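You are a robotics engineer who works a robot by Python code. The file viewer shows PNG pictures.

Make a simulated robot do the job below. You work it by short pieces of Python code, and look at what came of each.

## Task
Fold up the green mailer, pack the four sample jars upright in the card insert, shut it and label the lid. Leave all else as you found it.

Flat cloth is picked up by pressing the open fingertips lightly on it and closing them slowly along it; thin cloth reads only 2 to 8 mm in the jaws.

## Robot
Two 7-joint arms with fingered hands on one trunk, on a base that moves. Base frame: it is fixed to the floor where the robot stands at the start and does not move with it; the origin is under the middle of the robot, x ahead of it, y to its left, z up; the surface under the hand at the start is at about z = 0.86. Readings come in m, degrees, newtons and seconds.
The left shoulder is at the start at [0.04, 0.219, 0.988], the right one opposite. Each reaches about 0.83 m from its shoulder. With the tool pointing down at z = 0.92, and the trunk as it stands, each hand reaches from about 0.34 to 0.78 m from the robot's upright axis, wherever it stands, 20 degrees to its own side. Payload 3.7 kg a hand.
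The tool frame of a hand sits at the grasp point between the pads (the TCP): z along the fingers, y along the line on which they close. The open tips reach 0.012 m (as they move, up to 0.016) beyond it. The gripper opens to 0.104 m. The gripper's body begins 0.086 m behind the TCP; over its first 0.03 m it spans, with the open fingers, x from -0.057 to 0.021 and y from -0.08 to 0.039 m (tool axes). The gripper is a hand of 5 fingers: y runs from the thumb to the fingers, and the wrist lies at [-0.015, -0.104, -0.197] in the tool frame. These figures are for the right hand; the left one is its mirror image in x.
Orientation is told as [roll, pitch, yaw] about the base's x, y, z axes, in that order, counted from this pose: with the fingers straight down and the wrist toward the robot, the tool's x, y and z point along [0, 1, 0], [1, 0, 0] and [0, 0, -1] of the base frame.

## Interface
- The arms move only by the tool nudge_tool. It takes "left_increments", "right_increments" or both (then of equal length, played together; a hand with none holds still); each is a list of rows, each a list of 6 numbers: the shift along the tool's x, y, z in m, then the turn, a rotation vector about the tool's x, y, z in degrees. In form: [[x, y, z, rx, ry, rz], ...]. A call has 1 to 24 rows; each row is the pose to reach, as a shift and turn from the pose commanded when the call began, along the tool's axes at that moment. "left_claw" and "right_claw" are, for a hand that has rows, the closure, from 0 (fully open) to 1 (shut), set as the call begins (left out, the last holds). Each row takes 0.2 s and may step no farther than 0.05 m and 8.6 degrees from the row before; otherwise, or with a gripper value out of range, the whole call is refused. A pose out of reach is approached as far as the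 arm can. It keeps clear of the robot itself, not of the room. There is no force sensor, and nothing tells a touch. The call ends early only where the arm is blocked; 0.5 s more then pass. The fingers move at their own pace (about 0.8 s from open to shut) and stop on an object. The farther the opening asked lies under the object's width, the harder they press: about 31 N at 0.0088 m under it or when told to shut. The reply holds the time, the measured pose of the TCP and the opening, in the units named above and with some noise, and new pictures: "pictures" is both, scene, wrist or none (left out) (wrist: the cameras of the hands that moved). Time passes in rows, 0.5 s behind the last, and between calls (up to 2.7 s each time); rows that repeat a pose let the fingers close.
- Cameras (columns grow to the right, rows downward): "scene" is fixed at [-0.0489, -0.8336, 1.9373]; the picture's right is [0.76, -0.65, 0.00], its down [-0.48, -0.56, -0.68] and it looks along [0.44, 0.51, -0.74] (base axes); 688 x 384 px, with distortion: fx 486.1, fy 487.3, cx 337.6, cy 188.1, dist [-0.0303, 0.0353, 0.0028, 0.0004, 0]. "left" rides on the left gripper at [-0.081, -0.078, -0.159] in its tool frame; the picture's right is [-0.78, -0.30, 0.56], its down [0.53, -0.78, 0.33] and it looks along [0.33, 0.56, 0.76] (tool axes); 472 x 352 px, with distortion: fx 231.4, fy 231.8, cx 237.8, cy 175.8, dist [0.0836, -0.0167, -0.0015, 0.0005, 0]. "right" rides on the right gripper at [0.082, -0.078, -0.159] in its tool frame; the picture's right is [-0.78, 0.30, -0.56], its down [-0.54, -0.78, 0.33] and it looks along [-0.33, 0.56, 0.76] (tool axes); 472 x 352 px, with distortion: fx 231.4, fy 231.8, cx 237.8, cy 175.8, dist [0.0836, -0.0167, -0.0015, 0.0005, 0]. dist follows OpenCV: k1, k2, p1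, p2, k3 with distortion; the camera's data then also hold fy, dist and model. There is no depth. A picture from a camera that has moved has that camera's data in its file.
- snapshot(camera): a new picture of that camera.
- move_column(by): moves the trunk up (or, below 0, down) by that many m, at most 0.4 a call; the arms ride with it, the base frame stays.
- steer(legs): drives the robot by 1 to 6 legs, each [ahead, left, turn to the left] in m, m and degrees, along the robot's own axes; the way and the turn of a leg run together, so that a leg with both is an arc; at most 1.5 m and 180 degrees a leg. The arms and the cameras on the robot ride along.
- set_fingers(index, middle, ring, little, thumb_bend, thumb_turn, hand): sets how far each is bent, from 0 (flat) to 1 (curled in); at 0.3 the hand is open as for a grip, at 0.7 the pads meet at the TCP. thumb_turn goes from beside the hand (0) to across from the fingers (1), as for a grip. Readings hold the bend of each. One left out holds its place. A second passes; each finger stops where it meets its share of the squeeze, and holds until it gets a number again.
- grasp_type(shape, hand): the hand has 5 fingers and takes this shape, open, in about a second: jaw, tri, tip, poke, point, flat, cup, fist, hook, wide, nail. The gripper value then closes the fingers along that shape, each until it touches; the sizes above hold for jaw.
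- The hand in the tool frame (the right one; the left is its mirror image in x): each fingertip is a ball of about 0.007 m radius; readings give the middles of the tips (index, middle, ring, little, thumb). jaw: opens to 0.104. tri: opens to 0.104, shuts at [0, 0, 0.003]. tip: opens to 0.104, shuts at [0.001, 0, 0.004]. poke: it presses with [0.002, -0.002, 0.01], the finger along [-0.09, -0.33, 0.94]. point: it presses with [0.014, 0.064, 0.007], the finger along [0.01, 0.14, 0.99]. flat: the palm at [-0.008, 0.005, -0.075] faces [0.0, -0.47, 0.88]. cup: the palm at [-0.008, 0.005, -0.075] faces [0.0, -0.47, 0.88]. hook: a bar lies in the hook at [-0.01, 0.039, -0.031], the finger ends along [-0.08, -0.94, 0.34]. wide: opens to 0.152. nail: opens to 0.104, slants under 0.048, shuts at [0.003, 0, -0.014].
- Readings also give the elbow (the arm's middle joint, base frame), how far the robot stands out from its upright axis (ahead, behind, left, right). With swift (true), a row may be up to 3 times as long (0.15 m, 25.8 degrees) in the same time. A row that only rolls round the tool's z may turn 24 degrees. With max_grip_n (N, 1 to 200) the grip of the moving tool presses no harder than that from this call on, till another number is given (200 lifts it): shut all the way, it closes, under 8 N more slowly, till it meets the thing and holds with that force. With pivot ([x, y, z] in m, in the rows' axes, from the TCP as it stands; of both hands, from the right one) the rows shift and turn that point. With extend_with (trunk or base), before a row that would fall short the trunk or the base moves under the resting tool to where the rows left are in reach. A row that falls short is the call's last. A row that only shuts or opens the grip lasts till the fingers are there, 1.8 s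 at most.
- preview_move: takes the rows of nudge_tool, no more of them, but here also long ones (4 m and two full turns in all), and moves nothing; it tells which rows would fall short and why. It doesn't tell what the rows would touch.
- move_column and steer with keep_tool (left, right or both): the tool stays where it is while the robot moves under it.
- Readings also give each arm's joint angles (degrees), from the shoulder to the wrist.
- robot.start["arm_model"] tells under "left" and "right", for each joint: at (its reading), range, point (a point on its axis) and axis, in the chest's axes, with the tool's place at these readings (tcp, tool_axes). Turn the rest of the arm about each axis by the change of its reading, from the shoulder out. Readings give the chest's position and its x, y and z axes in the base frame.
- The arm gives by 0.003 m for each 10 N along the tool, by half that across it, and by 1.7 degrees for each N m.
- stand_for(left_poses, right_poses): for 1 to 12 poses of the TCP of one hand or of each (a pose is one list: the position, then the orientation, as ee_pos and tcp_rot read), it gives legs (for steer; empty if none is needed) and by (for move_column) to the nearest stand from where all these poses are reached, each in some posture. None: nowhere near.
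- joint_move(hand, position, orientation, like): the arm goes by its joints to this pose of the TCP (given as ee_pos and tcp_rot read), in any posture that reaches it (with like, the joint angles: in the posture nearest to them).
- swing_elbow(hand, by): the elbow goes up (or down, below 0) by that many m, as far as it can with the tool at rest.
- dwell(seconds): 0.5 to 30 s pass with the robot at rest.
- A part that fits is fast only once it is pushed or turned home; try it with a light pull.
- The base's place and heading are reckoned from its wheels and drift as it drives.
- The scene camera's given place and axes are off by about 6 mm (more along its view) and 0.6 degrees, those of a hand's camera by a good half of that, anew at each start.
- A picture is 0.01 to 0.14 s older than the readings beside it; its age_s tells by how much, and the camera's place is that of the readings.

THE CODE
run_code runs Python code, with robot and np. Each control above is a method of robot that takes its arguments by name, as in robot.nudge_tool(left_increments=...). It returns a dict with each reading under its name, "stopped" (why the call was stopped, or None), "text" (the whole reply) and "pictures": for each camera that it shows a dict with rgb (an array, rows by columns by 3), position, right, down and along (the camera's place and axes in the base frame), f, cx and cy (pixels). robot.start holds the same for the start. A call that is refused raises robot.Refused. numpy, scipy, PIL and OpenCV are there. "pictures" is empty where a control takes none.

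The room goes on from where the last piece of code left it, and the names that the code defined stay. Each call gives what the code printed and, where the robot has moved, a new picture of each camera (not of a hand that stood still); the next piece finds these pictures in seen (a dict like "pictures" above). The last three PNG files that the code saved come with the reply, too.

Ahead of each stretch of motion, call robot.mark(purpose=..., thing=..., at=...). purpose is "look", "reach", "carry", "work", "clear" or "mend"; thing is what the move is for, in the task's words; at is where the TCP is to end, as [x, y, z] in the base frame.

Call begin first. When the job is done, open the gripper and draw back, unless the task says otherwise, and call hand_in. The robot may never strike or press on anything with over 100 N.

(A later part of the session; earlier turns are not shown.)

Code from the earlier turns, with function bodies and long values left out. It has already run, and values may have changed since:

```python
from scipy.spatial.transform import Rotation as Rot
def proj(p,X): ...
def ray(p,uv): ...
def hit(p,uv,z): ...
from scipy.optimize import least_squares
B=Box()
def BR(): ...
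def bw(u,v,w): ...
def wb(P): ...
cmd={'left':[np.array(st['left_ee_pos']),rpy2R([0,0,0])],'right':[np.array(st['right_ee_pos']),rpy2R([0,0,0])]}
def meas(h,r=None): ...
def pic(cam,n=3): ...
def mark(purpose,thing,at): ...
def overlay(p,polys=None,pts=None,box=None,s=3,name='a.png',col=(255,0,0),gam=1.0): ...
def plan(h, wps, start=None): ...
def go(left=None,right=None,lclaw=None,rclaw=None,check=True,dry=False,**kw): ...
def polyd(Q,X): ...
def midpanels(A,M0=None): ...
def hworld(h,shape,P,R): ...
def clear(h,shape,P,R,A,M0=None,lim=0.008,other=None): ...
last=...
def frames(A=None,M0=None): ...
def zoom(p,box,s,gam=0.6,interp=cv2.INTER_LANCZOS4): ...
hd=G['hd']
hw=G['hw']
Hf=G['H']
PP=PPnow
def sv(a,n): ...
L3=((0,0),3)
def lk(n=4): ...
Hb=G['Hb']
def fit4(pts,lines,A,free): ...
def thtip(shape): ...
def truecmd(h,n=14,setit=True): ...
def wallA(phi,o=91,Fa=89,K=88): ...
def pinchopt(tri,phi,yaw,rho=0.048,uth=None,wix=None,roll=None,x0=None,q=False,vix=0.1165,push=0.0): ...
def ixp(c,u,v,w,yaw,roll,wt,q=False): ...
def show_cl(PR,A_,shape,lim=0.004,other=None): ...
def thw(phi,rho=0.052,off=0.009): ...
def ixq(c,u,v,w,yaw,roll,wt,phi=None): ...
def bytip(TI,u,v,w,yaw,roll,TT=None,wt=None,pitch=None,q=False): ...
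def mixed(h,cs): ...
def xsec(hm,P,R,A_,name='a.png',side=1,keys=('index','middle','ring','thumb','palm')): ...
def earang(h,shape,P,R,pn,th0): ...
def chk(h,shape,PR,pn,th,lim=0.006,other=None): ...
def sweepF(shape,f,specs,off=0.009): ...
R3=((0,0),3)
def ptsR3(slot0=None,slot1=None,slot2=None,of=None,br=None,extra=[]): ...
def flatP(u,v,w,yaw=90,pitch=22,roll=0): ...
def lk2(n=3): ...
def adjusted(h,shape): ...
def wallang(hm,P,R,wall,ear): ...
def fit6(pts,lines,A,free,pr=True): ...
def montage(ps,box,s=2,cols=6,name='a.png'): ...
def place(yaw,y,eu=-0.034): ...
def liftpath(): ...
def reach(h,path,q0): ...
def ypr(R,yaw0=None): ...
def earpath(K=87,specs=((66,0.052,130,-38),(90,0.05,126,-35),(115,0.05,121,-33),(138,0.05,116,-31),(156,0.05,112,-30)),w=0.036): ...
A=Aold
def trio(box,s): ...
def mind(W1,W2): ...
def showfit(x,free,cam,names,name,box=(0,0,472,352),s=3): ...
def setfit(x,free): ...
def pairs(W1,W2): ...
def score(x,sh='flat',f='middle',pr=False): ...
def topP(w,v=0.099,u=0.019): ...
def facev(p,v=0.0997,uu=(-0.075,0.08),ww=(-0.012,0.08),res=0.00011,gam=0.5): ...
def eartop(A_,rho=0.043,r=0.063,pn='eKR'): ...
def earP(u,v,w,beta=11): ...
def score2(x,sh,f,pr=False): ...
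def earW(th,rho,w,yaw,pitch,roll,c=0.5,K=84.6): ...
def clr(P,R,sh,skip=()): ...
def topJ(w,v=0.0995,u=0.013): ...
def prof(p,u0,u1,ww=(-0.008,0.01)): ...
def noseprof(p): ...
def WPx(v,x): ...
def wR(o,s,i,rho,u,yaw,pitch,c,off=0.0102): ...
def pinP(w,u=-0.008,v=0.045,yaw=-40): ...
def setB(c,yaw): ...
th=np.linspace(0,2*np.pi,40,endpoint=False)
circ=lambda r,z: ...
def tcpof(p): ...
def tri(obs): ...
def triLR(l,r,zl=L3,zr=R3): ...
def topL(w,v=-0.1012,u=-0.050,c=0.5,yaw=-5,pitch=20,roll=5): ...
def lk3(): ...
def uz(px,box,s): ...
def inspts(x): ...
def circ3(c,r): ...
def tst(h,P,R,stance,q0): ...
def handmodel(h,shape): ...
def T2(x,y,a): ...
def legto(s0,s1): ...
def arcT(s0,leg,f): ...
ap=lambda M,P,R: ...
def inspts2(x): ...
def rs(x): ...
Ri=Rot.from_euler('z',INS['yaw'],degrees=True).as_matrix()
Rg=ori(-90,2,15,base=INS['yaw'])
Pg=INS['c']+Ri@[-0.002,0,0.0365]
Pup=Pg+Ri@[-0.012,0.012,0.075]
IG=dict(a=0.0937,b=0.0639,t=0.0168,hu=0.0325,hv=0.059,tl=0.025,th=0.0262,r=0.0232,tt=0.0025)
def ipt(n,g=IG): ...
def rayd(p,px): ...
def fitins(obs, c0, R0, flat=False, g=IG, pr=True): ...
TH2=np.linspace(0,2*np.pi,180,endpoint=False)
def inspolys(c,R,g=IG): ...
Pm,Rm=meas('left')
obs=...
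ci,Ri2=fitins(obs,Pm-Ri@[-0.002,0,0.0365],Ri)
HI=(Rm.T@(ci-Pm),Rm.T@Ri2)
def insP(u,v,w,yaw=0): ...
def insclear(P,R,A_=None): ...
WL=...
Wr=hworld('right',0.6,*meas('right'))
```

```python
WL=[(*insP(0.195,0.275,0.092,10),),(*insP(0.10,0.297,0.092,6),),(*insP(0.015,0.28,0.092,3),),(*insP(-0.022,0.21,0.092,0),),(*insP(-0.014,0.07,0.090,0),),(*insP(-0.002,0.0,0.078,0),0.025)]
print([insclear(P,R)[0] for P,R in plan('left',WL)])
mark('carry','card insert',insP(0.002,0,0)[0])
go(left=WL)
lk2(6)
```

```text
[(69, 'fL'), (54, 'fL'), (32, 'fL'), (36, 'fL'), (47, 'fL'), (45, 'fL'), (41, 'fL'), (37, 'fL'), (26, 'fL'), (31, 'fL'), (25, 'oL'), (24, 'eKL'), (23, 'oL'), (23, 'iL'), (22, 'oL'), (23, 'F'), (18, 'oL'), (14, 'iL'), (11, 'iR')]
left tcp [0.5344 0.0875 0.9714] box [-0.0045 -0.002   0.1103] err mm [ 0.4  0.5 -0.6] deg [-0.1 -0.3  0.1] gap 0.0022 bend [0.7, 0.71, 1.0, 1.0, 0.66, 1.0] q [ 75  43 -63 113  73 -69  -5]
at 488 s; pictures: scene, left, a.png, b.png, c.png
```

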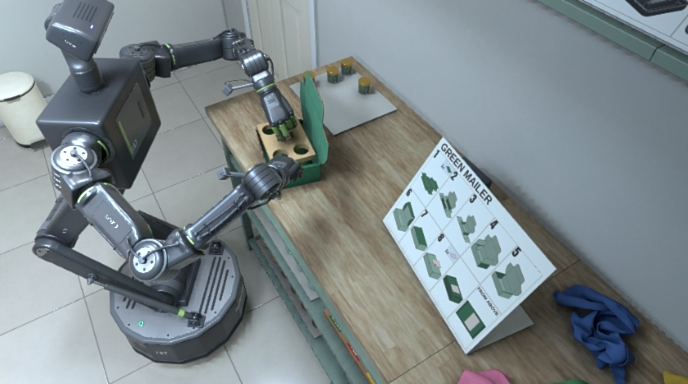

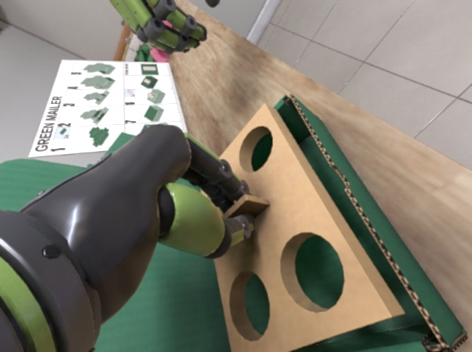

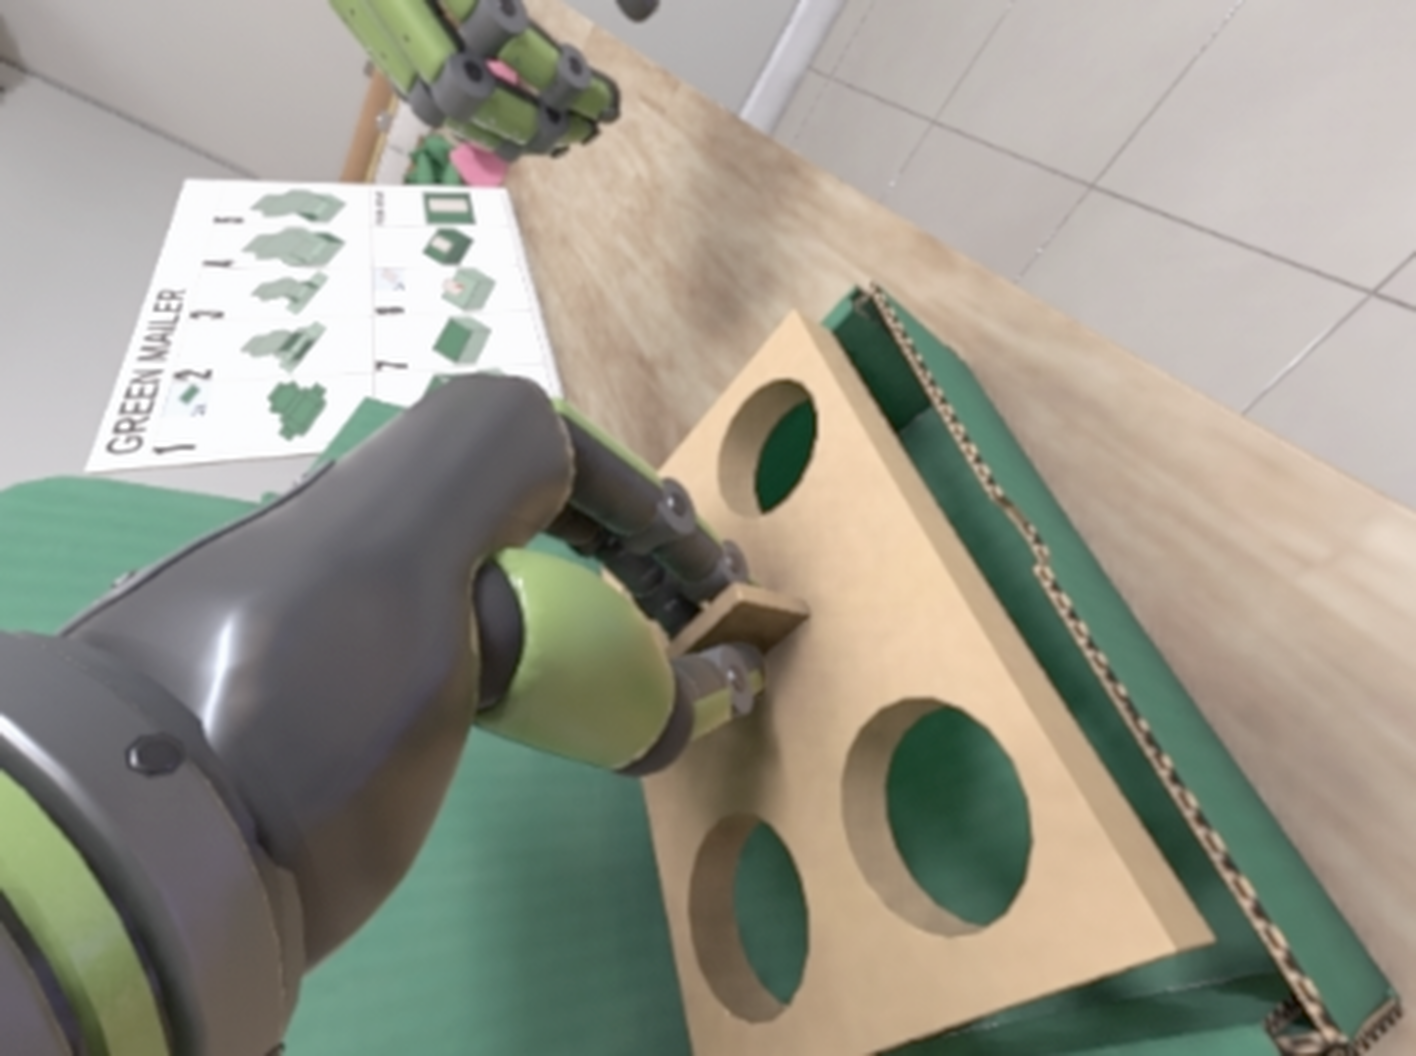

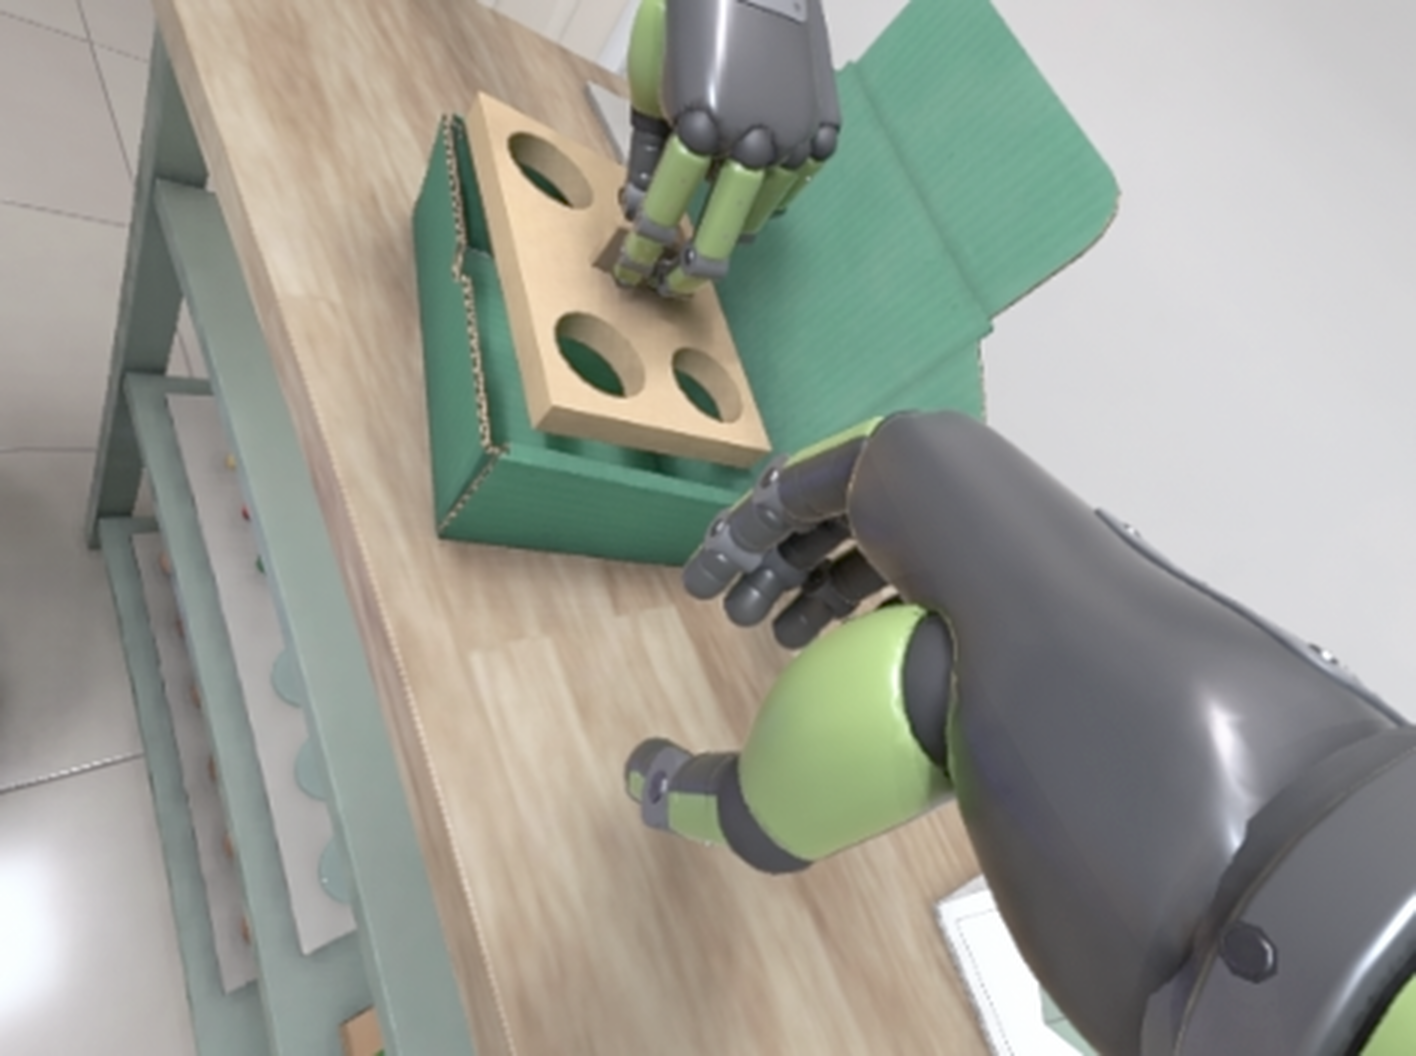

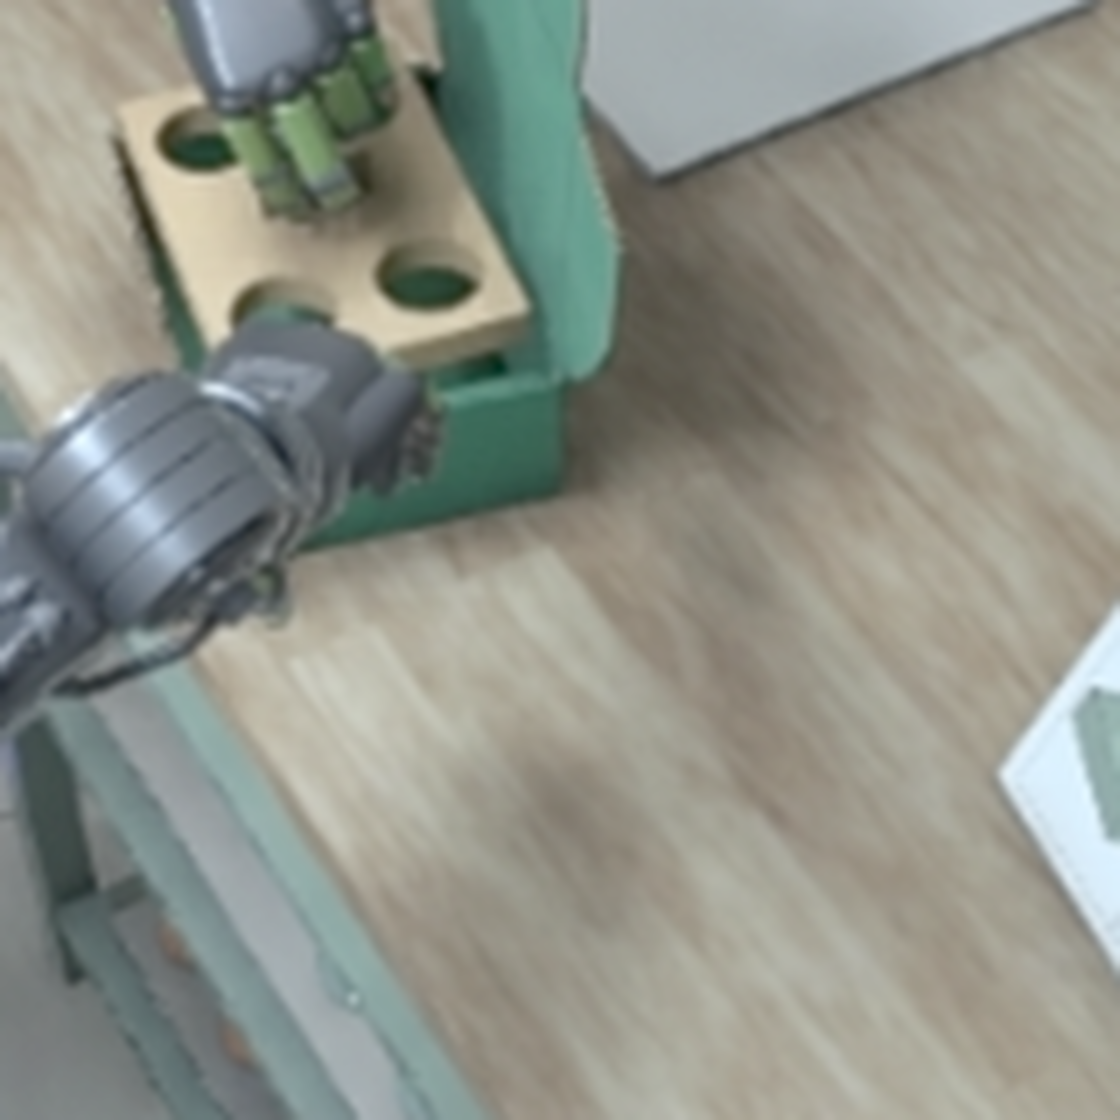

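```python
def camadj(p,d):
    q=dict(p); Rr=Rot.from_rotvec(d[3:],degrees=True).as_matrix(); q['position']=np.array(p['position'])+d[:3]
    for k in('right','down','along'): q[k]=Rr@np.array(p[k])
    return q
def circres(p,C,Rw,r,qs):
    Q=proj(p,C+r*(np.outer(np.cos(TH2),Rw[:,0])+np.outer(np.sin(TH2),Rw[:,1]))); o=[]
    for q in qs:
        j=np.linalg.norm(Q-q,axis=1).argmin(); t_=Q[(j+1)%len(Q)]-Q[j-1]; o.append(float((q-Q[j])@np.array([t_[1],-t_[0]])/np.linalg.norm(t_)))
    return o
def lineres(p,a,b,qs):
    cc=np.array(p['position']); nn=np.cross(a-cc,b-cc); nn/=np.linalg.norm(nn); return [float(nn@rayd(p,q))*p['f'] for q in qs]
def joint(iobs,bpts,c0,R0,free=('F',),flat=False,sprior=0.015,blines=(),pr=True):
    cams=sorted({o_[0] for o_ in iobs}|{b[0] for b in bpts}); nf=len(free)
    def parts(x):
        pc={cm:camadj(PP[cm],x[10+nf+6*i:16+nf+6*i]) for i,cm in enumerate(cams)}
        M0=T2(*(B.c[:2]+x[:2]),B.yaw+x[2]); M0[2,3]=B.c[2]
        return pc,M0,c0+x[3:6],Rot.from_rotvec(x[6:9],degrees=True).as_matrix()@R0,{k:v*(1+x[9]) for k,v in IG.items()}
    def rs(x):
        pc,M0,c,R,g=parts(x); A2=dict(A);A2.update(zip(free,x[10:10+nf])); fr=frames(A2,M0); r=[]
        for cm,bx,s,pt,ci_,li in iobs:
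            p=pc[cm]
            for n,px in pt.items(): r+=list(np.ravel(proj(p,c+R@ipt(n,g)))-uz(px,bx,s))
            for n,pxs in ci_.items(): r+=circres(p,c+R@ipt(n,g),R,g['r'],[uz(px,bx,s) for px in pxs])
            for (n1,n2),pxs in li.items(): r+=lineres(p,c+R@ipt(n1,g),c+R@ipt(n2,g),[uz(px,bx,s) for px in pxs])
        for cm,pn_,u_,v_,w_,px,bs in bpts: r+=list(np.ravel(proj(pc[cm],(fr[pn_]@[u_,v_,w_,1])[:3]))-uz(px,bs[0],bs[1]))
        for cm,pn_,a_,b_,pxs,bs in blines: r+=lineres(pc[cm],(fr[pn_]@[*a_,1])[:3],(fr[pn_]@[*b_,1])[:3],[uz(px,bs[0],bs[1]) for px in pxs])
        for i in range(len(cams)): d=x[10+nf+6*i:16+nf+6*i]; r+=list(d[:3]/0.002)+list(d[3:]/0.3)
        r.append(x[9]/sprior)
        if flat: e=Rot.from_matrix(R).as_euler('ZYX',degrees=True); r+=[(c[2]-B.c[2])/0.0002,e[1]/0.05,e[2]/0.05]
        return np.array(r)
    x0=np.r_[np.zeros(10),[A[k] for k in free],np.zeros(6*len(cams))]
    s_=least_squares(rs,x0,x_scale=np.r_[.001,.001,.3,[.001]*3,[.3]*3,.005,[1]*nf,([.001]*3+[.2]*3)*len(cams)],loss='soft_l1'); x=s_.x
    pc,M0,c,R,g=parts(x); rel=M0[:3,:3].T@(c-M0[:3,3]); rr=Rot.from_matrix(M0[:3,:3].T@R).as_rotvec(degrees=True)
    if pr:
        print('box d',np.round(BR()[:2,:2].T@x[:2]*1000,1),round(x[2],2),dict(zip(free,np.round(x[10:10+nf],1).tolist())),'| insert in box',np.round(rel*1000,1),'rot',np.round(rr,2),'scale',round(1+x[9],4))
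        print('cams',np.round(x[10+nf:].reshape(-1,6)*[1000,1000,1000,1,1,1],1).tolist(),'rms',round(float(np.sqrt(np.mean(s_.fun**2))),2),'big',[(i,round(float(v),1)) for i,v in enumerate(s_.fun) if abs(v)>1.3])
    return dict(x=x,pc=pc,M0=M0,c=c,R=R,g=g,rel=rel,rr=rr,free=free)
iobs=[('left',(0,0),3,dict(tNR=(797,308),bNR=(838,332),tNL=(1175,953),bNL=(1215,940)),dict(hNR=[(720,460),(790,379),(818,420),(755,517)],hNL=[(841,790),(925,697),(1031,820),(955,937)],hFL=[(689,905),(748,813),(809,920),(760,1023)]),{('tNL','tFL'):[(870,1054)],('tFL','tFR'):[(645,800),(692,1050)],('tNR','tFR'):[(662,468)]}),
('right',(0,0),3,dict(tNL=(479,92),bNL=(465,113),tNR=(553,404),bNR=(534,429),tFR=(772,450),bFR=(751,469)),dict(hNR=[(554,330),(580,311),(645,378),(620,398)],hFR=[(671,362),(690,347),(743,405),(725,423)],hNL=[(508,147),(525,132),(593,196),(578,210)]),{})]
bR=[('right','oR',-0.0722,-hw,-0.003,(441,538),R3),('right','F',-(hd+Hf),-0.105,-0.0015,(487,448),R3),('right','F',-(hd+Hf),0.105,-0.0015,(447,116),R3),('right','oL',-0.0722,hw,-0.003,(413,213),R3),
('right','lid',hd+Hb+0.1385,0.0965,0,(853,62),R3),('right','lid',hd+Hb+0.1385,-0.0965,0,(994,328),R3)]
bL=[('left','F',-(hd+Hf),-0.105,-0.0015,(876,287),L3),('left','F',-(hd+Hf),0.105,-0.0015,(1337,1048),L3),('left','F',-(hd+Hf),-0.011,-0.0015,(997,492),L3),('left','F',-(hd+Hf),0.011,-0.0015,(1040,568),L3),('left','oL',-0.0722,hw,-0.003,(1402,1008),L3)]
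Pm,Rm=meas('left')
J=joint(iobs,bR+bL,Pm+Rm@HI[0],Rm@HI[1],free=('F','lid'))
def showJ(J,cam,box,s,name,keys=('base','F','K','oR','iR','oL','iL')):
    A2=dict(A);A2.update(zip(J['free'],J['x'][10:])); pn=midpanels(A2,J['M0']); po={k:pn[k] for k in keys}; po.update(inspolys(J['c'],J['R'],J['g'])); overlay(J['pc'][cam],po,box=box,s=s,name=name,gam=0.7)
showJ(J,'left',(200,80,472,352),5,'a.png'); showJ(J,'right',(125,20,285,200),7,'b.png')
```

```text
box d [0.2 1.6] -0.35 {'F': 84.3, 'lid': 1.3} | insert in box [-3.6  0.2 76.1] rot [ 1.59 -0.44  3.99] scale 0.9905
cams [[0.2, -0.2, -0.9, -0.1, 0.0, 0.1], [-0.2, 0.2, -0.8, -0.0, 0.2, -0.0]] rms 0.64 big [(2, -2.7), (27, 2.1), (65, 2.5)]
at 488 s; pictures: a.png, b.png
```

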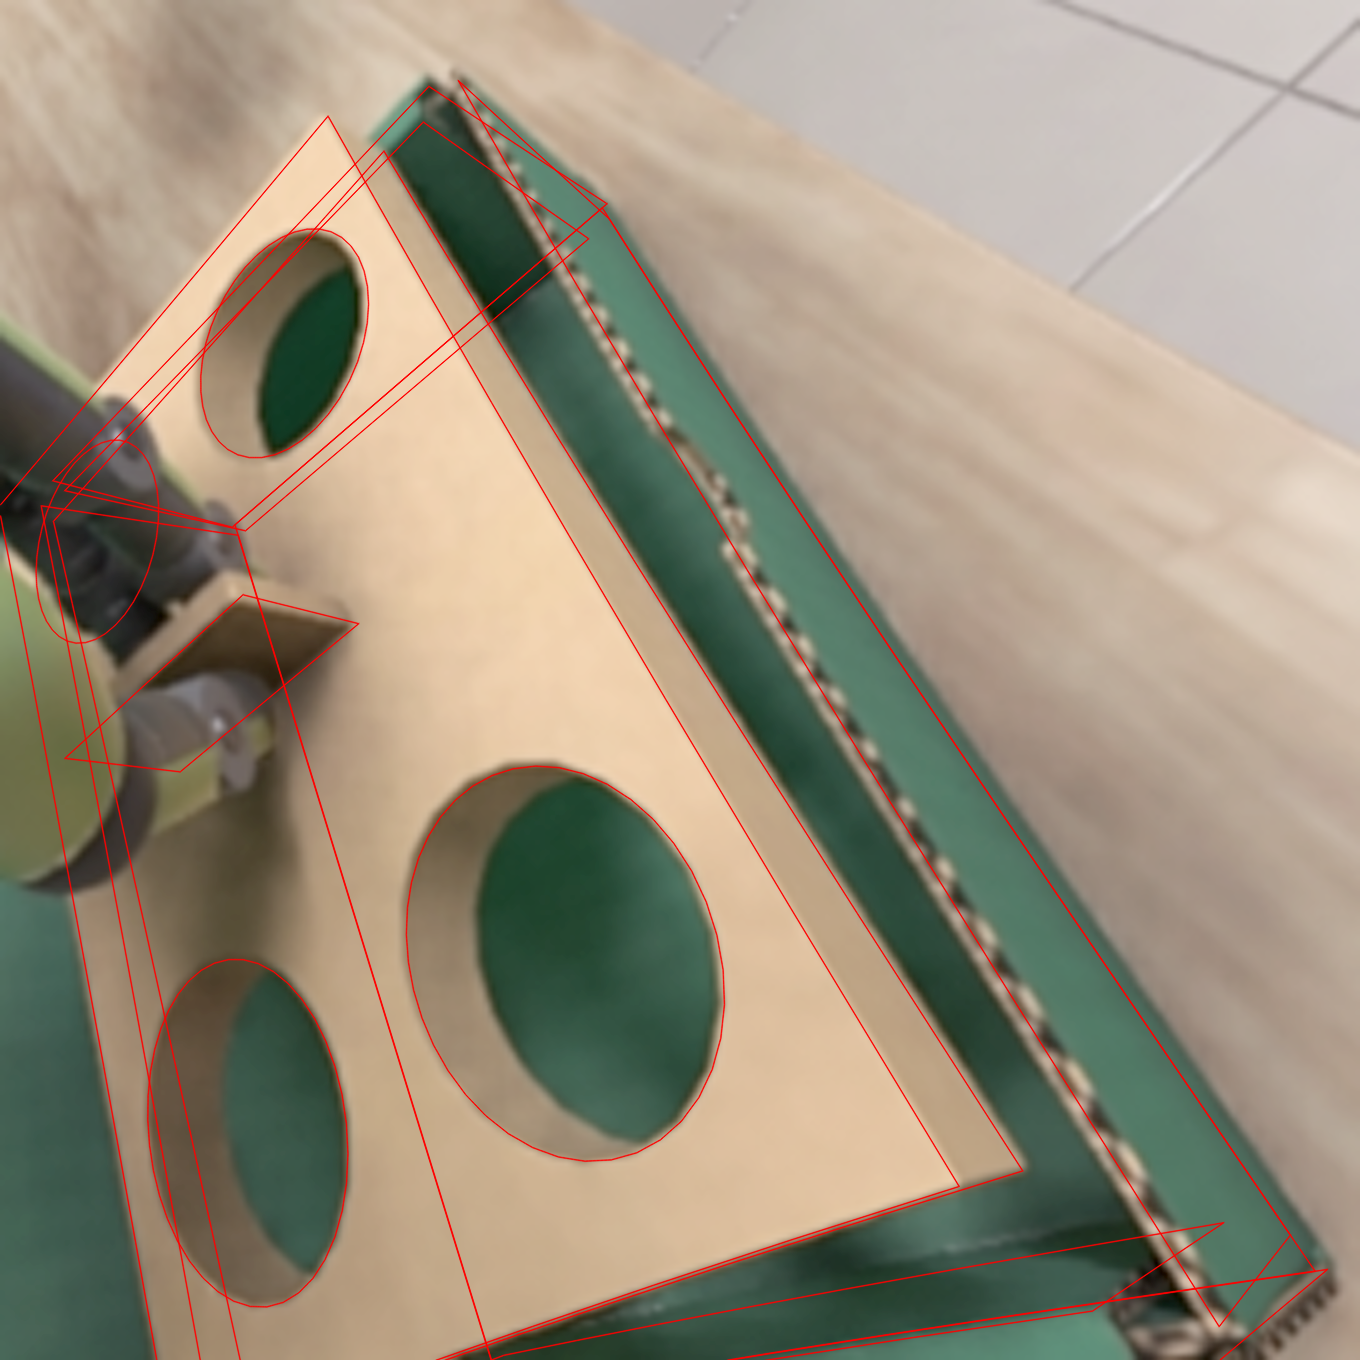

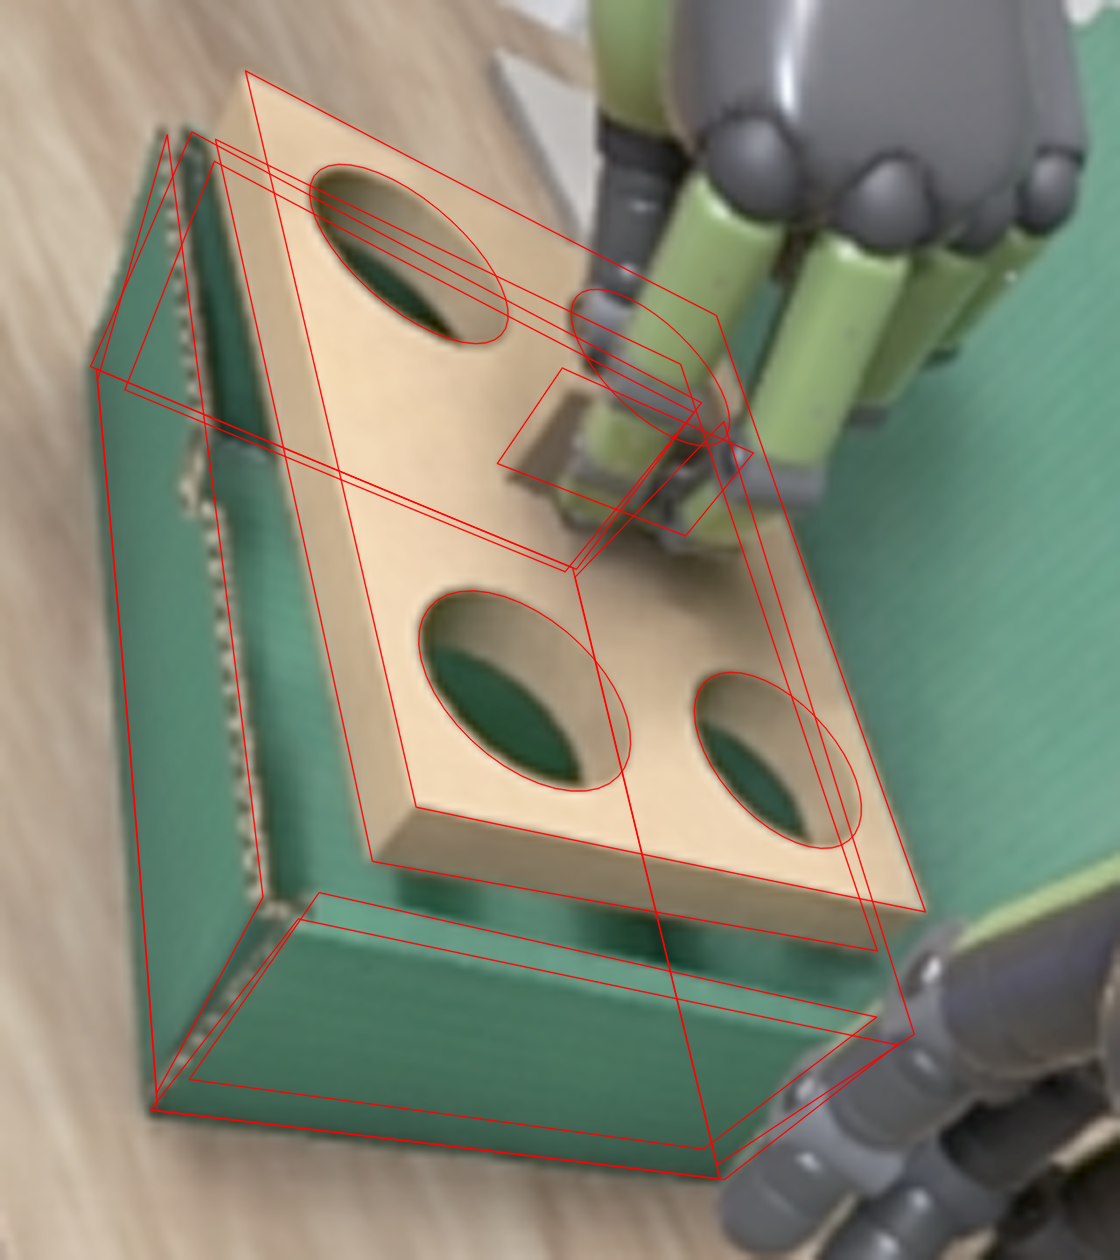

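```python
def takeJ(J,hand=True):
    global HI
    x=J['x']; B.c=B.c+np.r_[x[:2],0]; B.yaw+=x[2]; A.update({k:round(float(v),1) for k,v in zip(J['free'],x[10:])})
    if hand: P0,R0_=cmd['left']; HI=(R0_.T@(J['c']-P0),R0_.T@J['R'])
takeJ(J); IG=J['g']
go(left=[(*insP(0.001,0,0.070),2),(*insP(0.0015,0,0.006),4)])
lk2(6); print(last['left_fingertips'])
```

```text
left tcp [0.5389 0.0872 0.9   ] box [-0.0004 -0.0021  0.0389] err mm [-0.4  1.3 -2. ] deg [-0.  -0.1 -0.1] gap 0.0022 bend [0.7, 0.71, 1.0, 1.0, 0.66, 1.0] q [ 67  46 -66 111  71 -58 -14]
[[-0.0083, 0.0038, 0.0045], [0.0093, 0.0047, 0.0042], [0.0251, -0.0047, -0.0664], [0.0366, -0.0062, -0.07], [0.0005, -0.0118, 0.0017]]
at 490 s; pictures: scene, left, a.png, b.png, c.png
```

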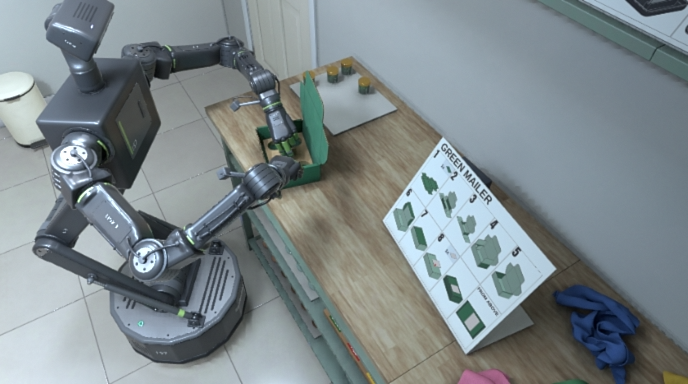

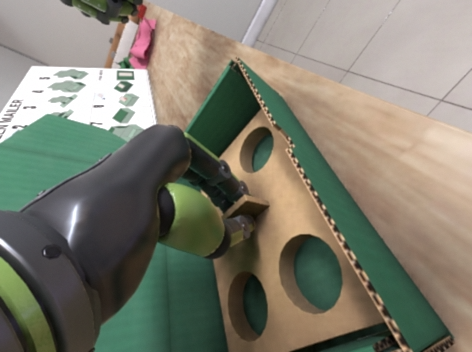

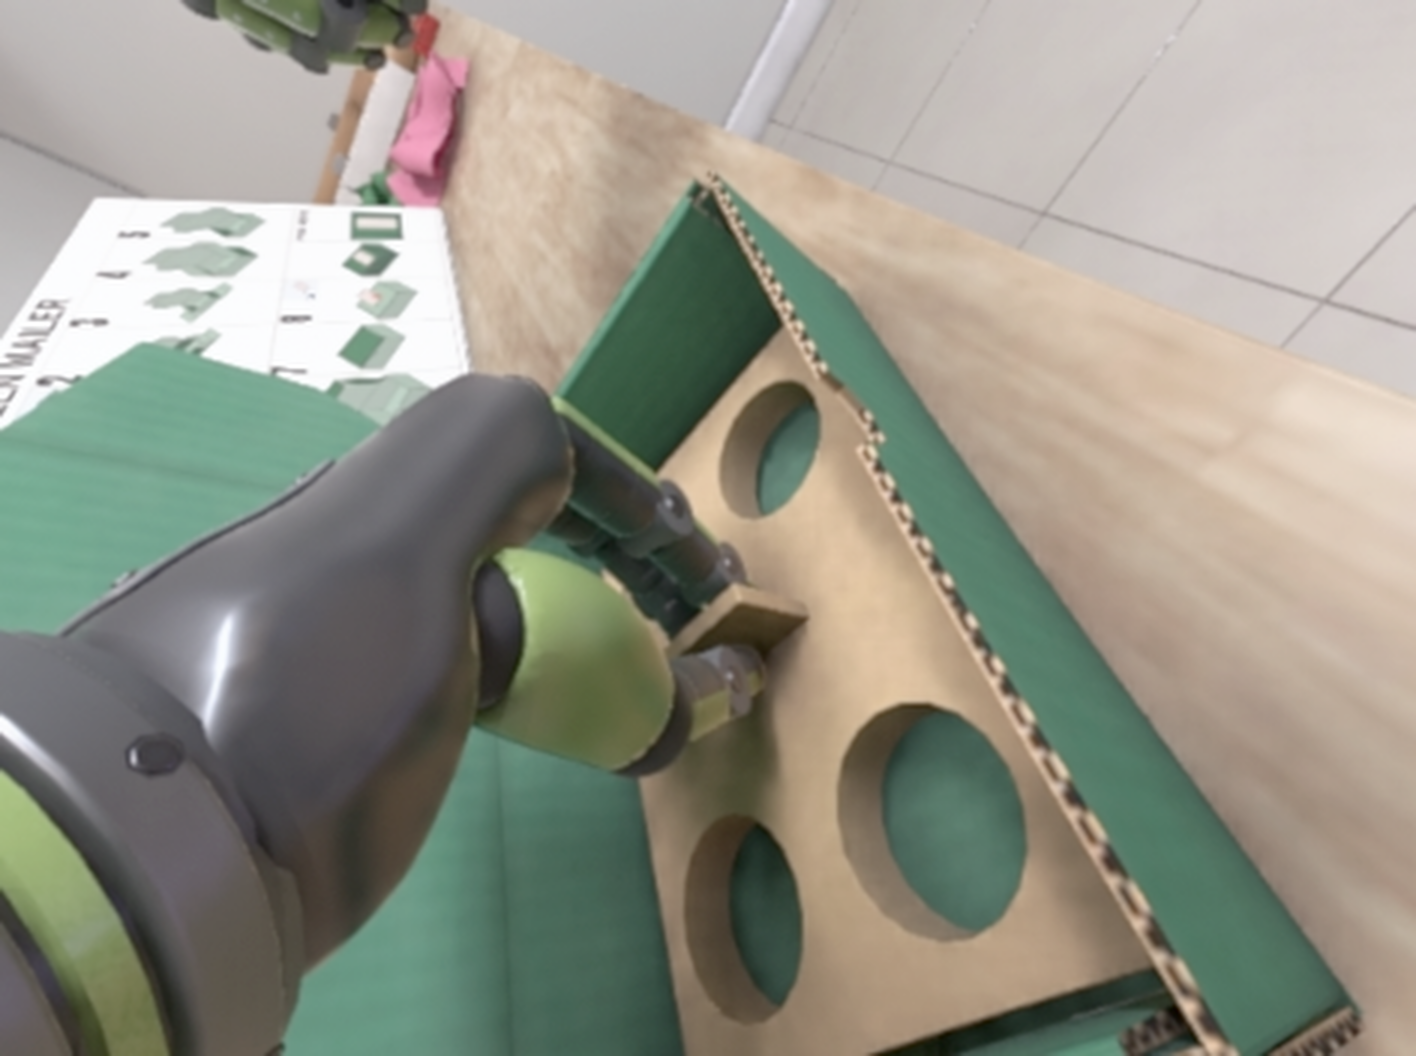

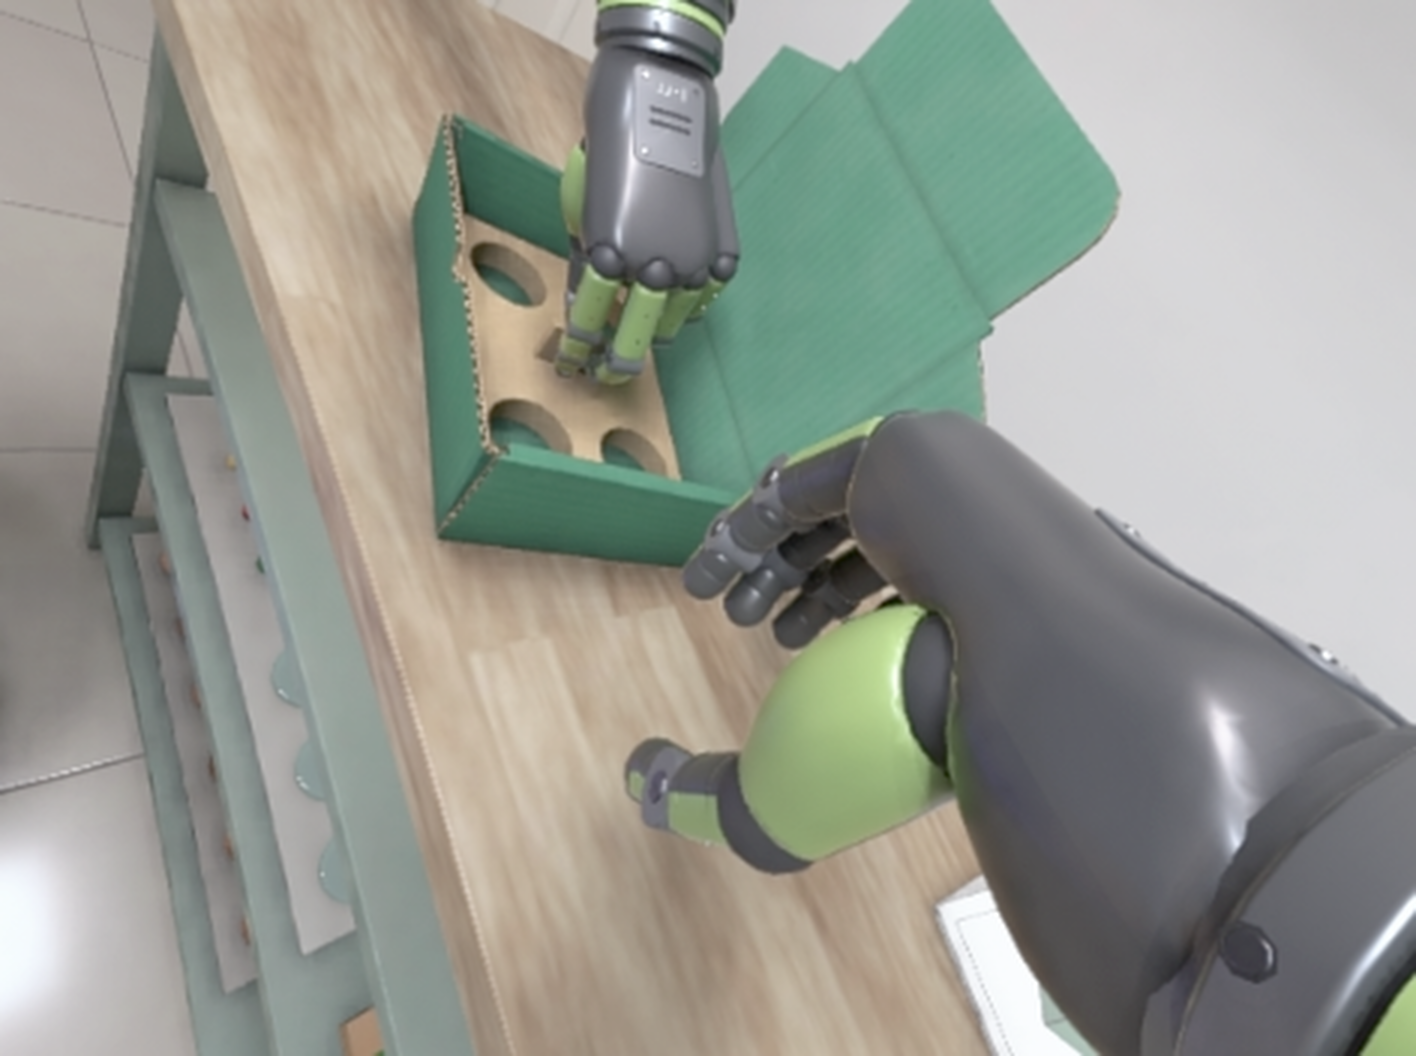

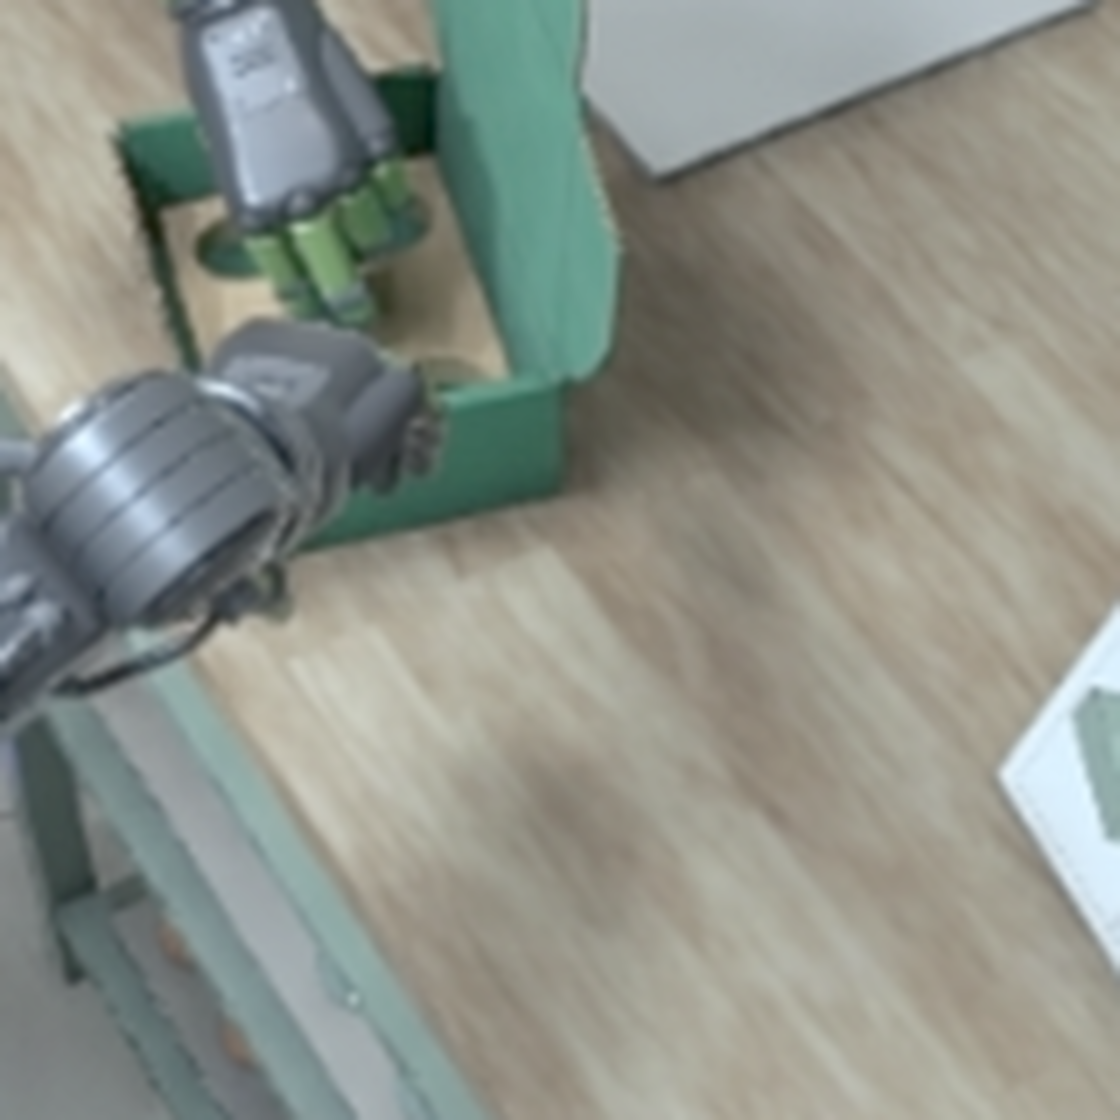

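```python
iobs=[('left',(0,0),3,{},dict(hNR=[(720,462),(792,380),(820,420),(757,519)],hNL=[(837,795),(920,702),(1027,825),(948,941)],hFL=[(684,908),(742,815),(803,925),(753,1024)]),{('tNL','tFL'):[(872,1054),(1145,968)],('tFL','tFR'):[(641,790),(684,1050)],('tNR','tFR'):[(662,468),(778,330)]}),
('right',(0,0),3,{},dict(hNR=[(489,412),(512,399),(571,445)],hFR=[(601,442),(618,428),(667,472)],hNL=[(470,255),(487,242),(546,295),(533,307)]),{('tNL','tFL'):[(468,214),(562,256)],('tFL','tFR'):[(655,365),(681,478)]})]
bL=[('left','F',-(hd+Hf),-0.105,-0.0015,(712,176),L3),('left','F',-(hd+Hf),-0.011,-0.0015,(822,372),L3),('left','F',-(hd+Hf),0.011,-0.0015,(863,450),L3),('left','oL',-0.0722,hw,-0.003,(1362,1015),L3)]
bl=[('left','F',(-(hd+Hf),-0.1,-0.0015),(-(hd+Hf),0.1,-0.0015),[(1212,1050),(1100,850),(960,610)],L3),('left','base',(-hd-0.0015,-0.1,-0.0015),(-hd-0.0015,0.1,-0.0015),[(880,335),(1340,980)],L3)]
Pm,Rm=cmd['left']
J=joint(iobs,bR+bL,Pm+Rm@HI[0],Rm@HI[1],free=('F','lid'),sprior=0.004,blines=bl)
showJ(J,'left',(200,50,472,352),4,'a.png'); showJ(J,'right',(125,20,285,200),7,'b.png')
```

```text
box d [-1.1 -0.6] -0.03 {'F': 85.0, 'lid': 1.4} | insert in box [2.7 2.6 5.7] rot [ 0.32 -0.08 -0.82] scale 1.0008
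cams [[0.4, -0.0, -0.7, 0.0, 0.0, 0.0], [-0.4, 0.0, -0.7, -0.1, 0.2, 0.0]] rms 0.48 big [(32, -1.3), (47, 1.3)]
at 490 s; pictures: a.png, b.png
```

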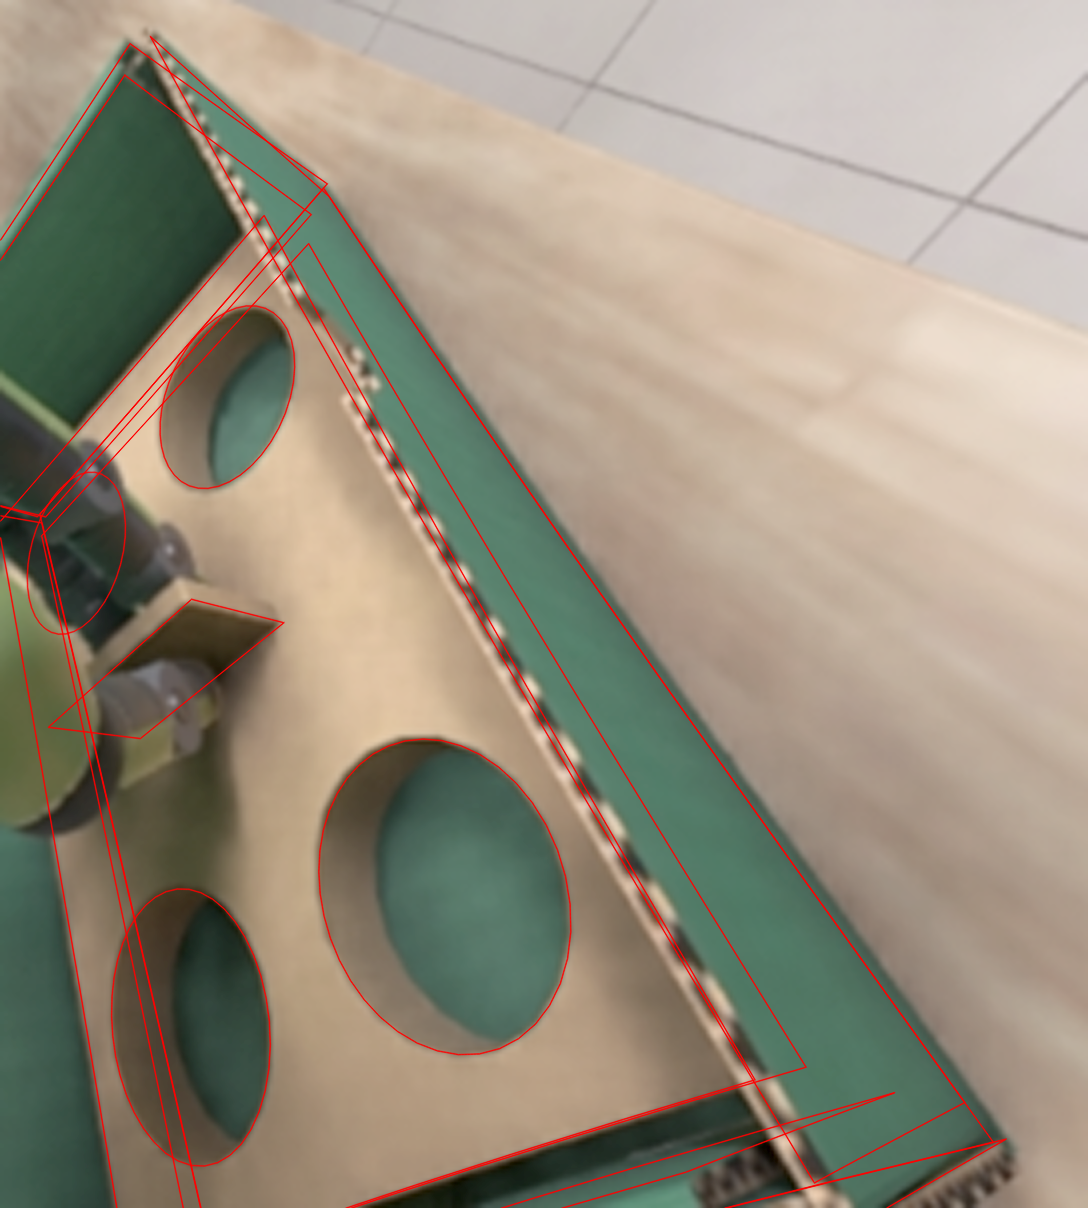

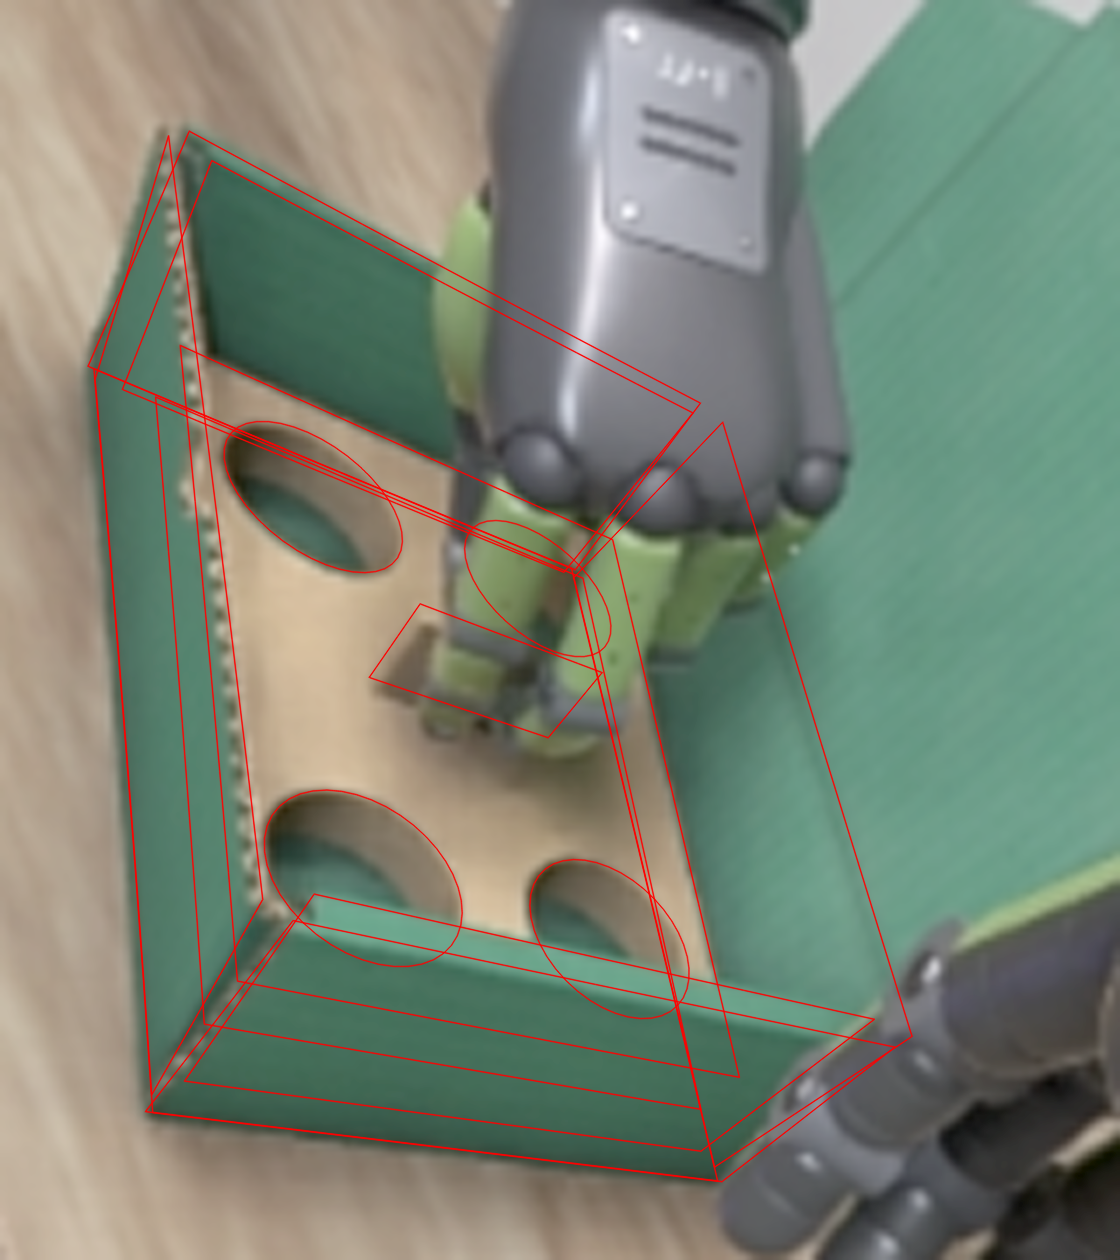

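```python
sv(zoom(PP['left'],(280,300,420,352),10,0.45),'a.png')
p=J['pc']['left']; Mi_=np.linalg.inv(J['M0'])
f=lambda px,w:np.round((Mi_@np.r_[hit(p,uz(px,(0,0),3),B.c[2]+w),1])[:3],4)
print(f((1075,1014),0),f((1120,1003),0),f((872,1054),0.0223),f((1145,968),0.0223),np.round((Mi_@np.r_[p['position'],1])[:3],3))
```

```text
[-0.028   0.0995  0.    ] [-0.0377  0.0999  0.    ] [0.0066 0.0957 0.0223] [-0.0554  0.0965  0.0223] [-0.118  0.098  0.165]
at 490 s; pictures: a.png
```

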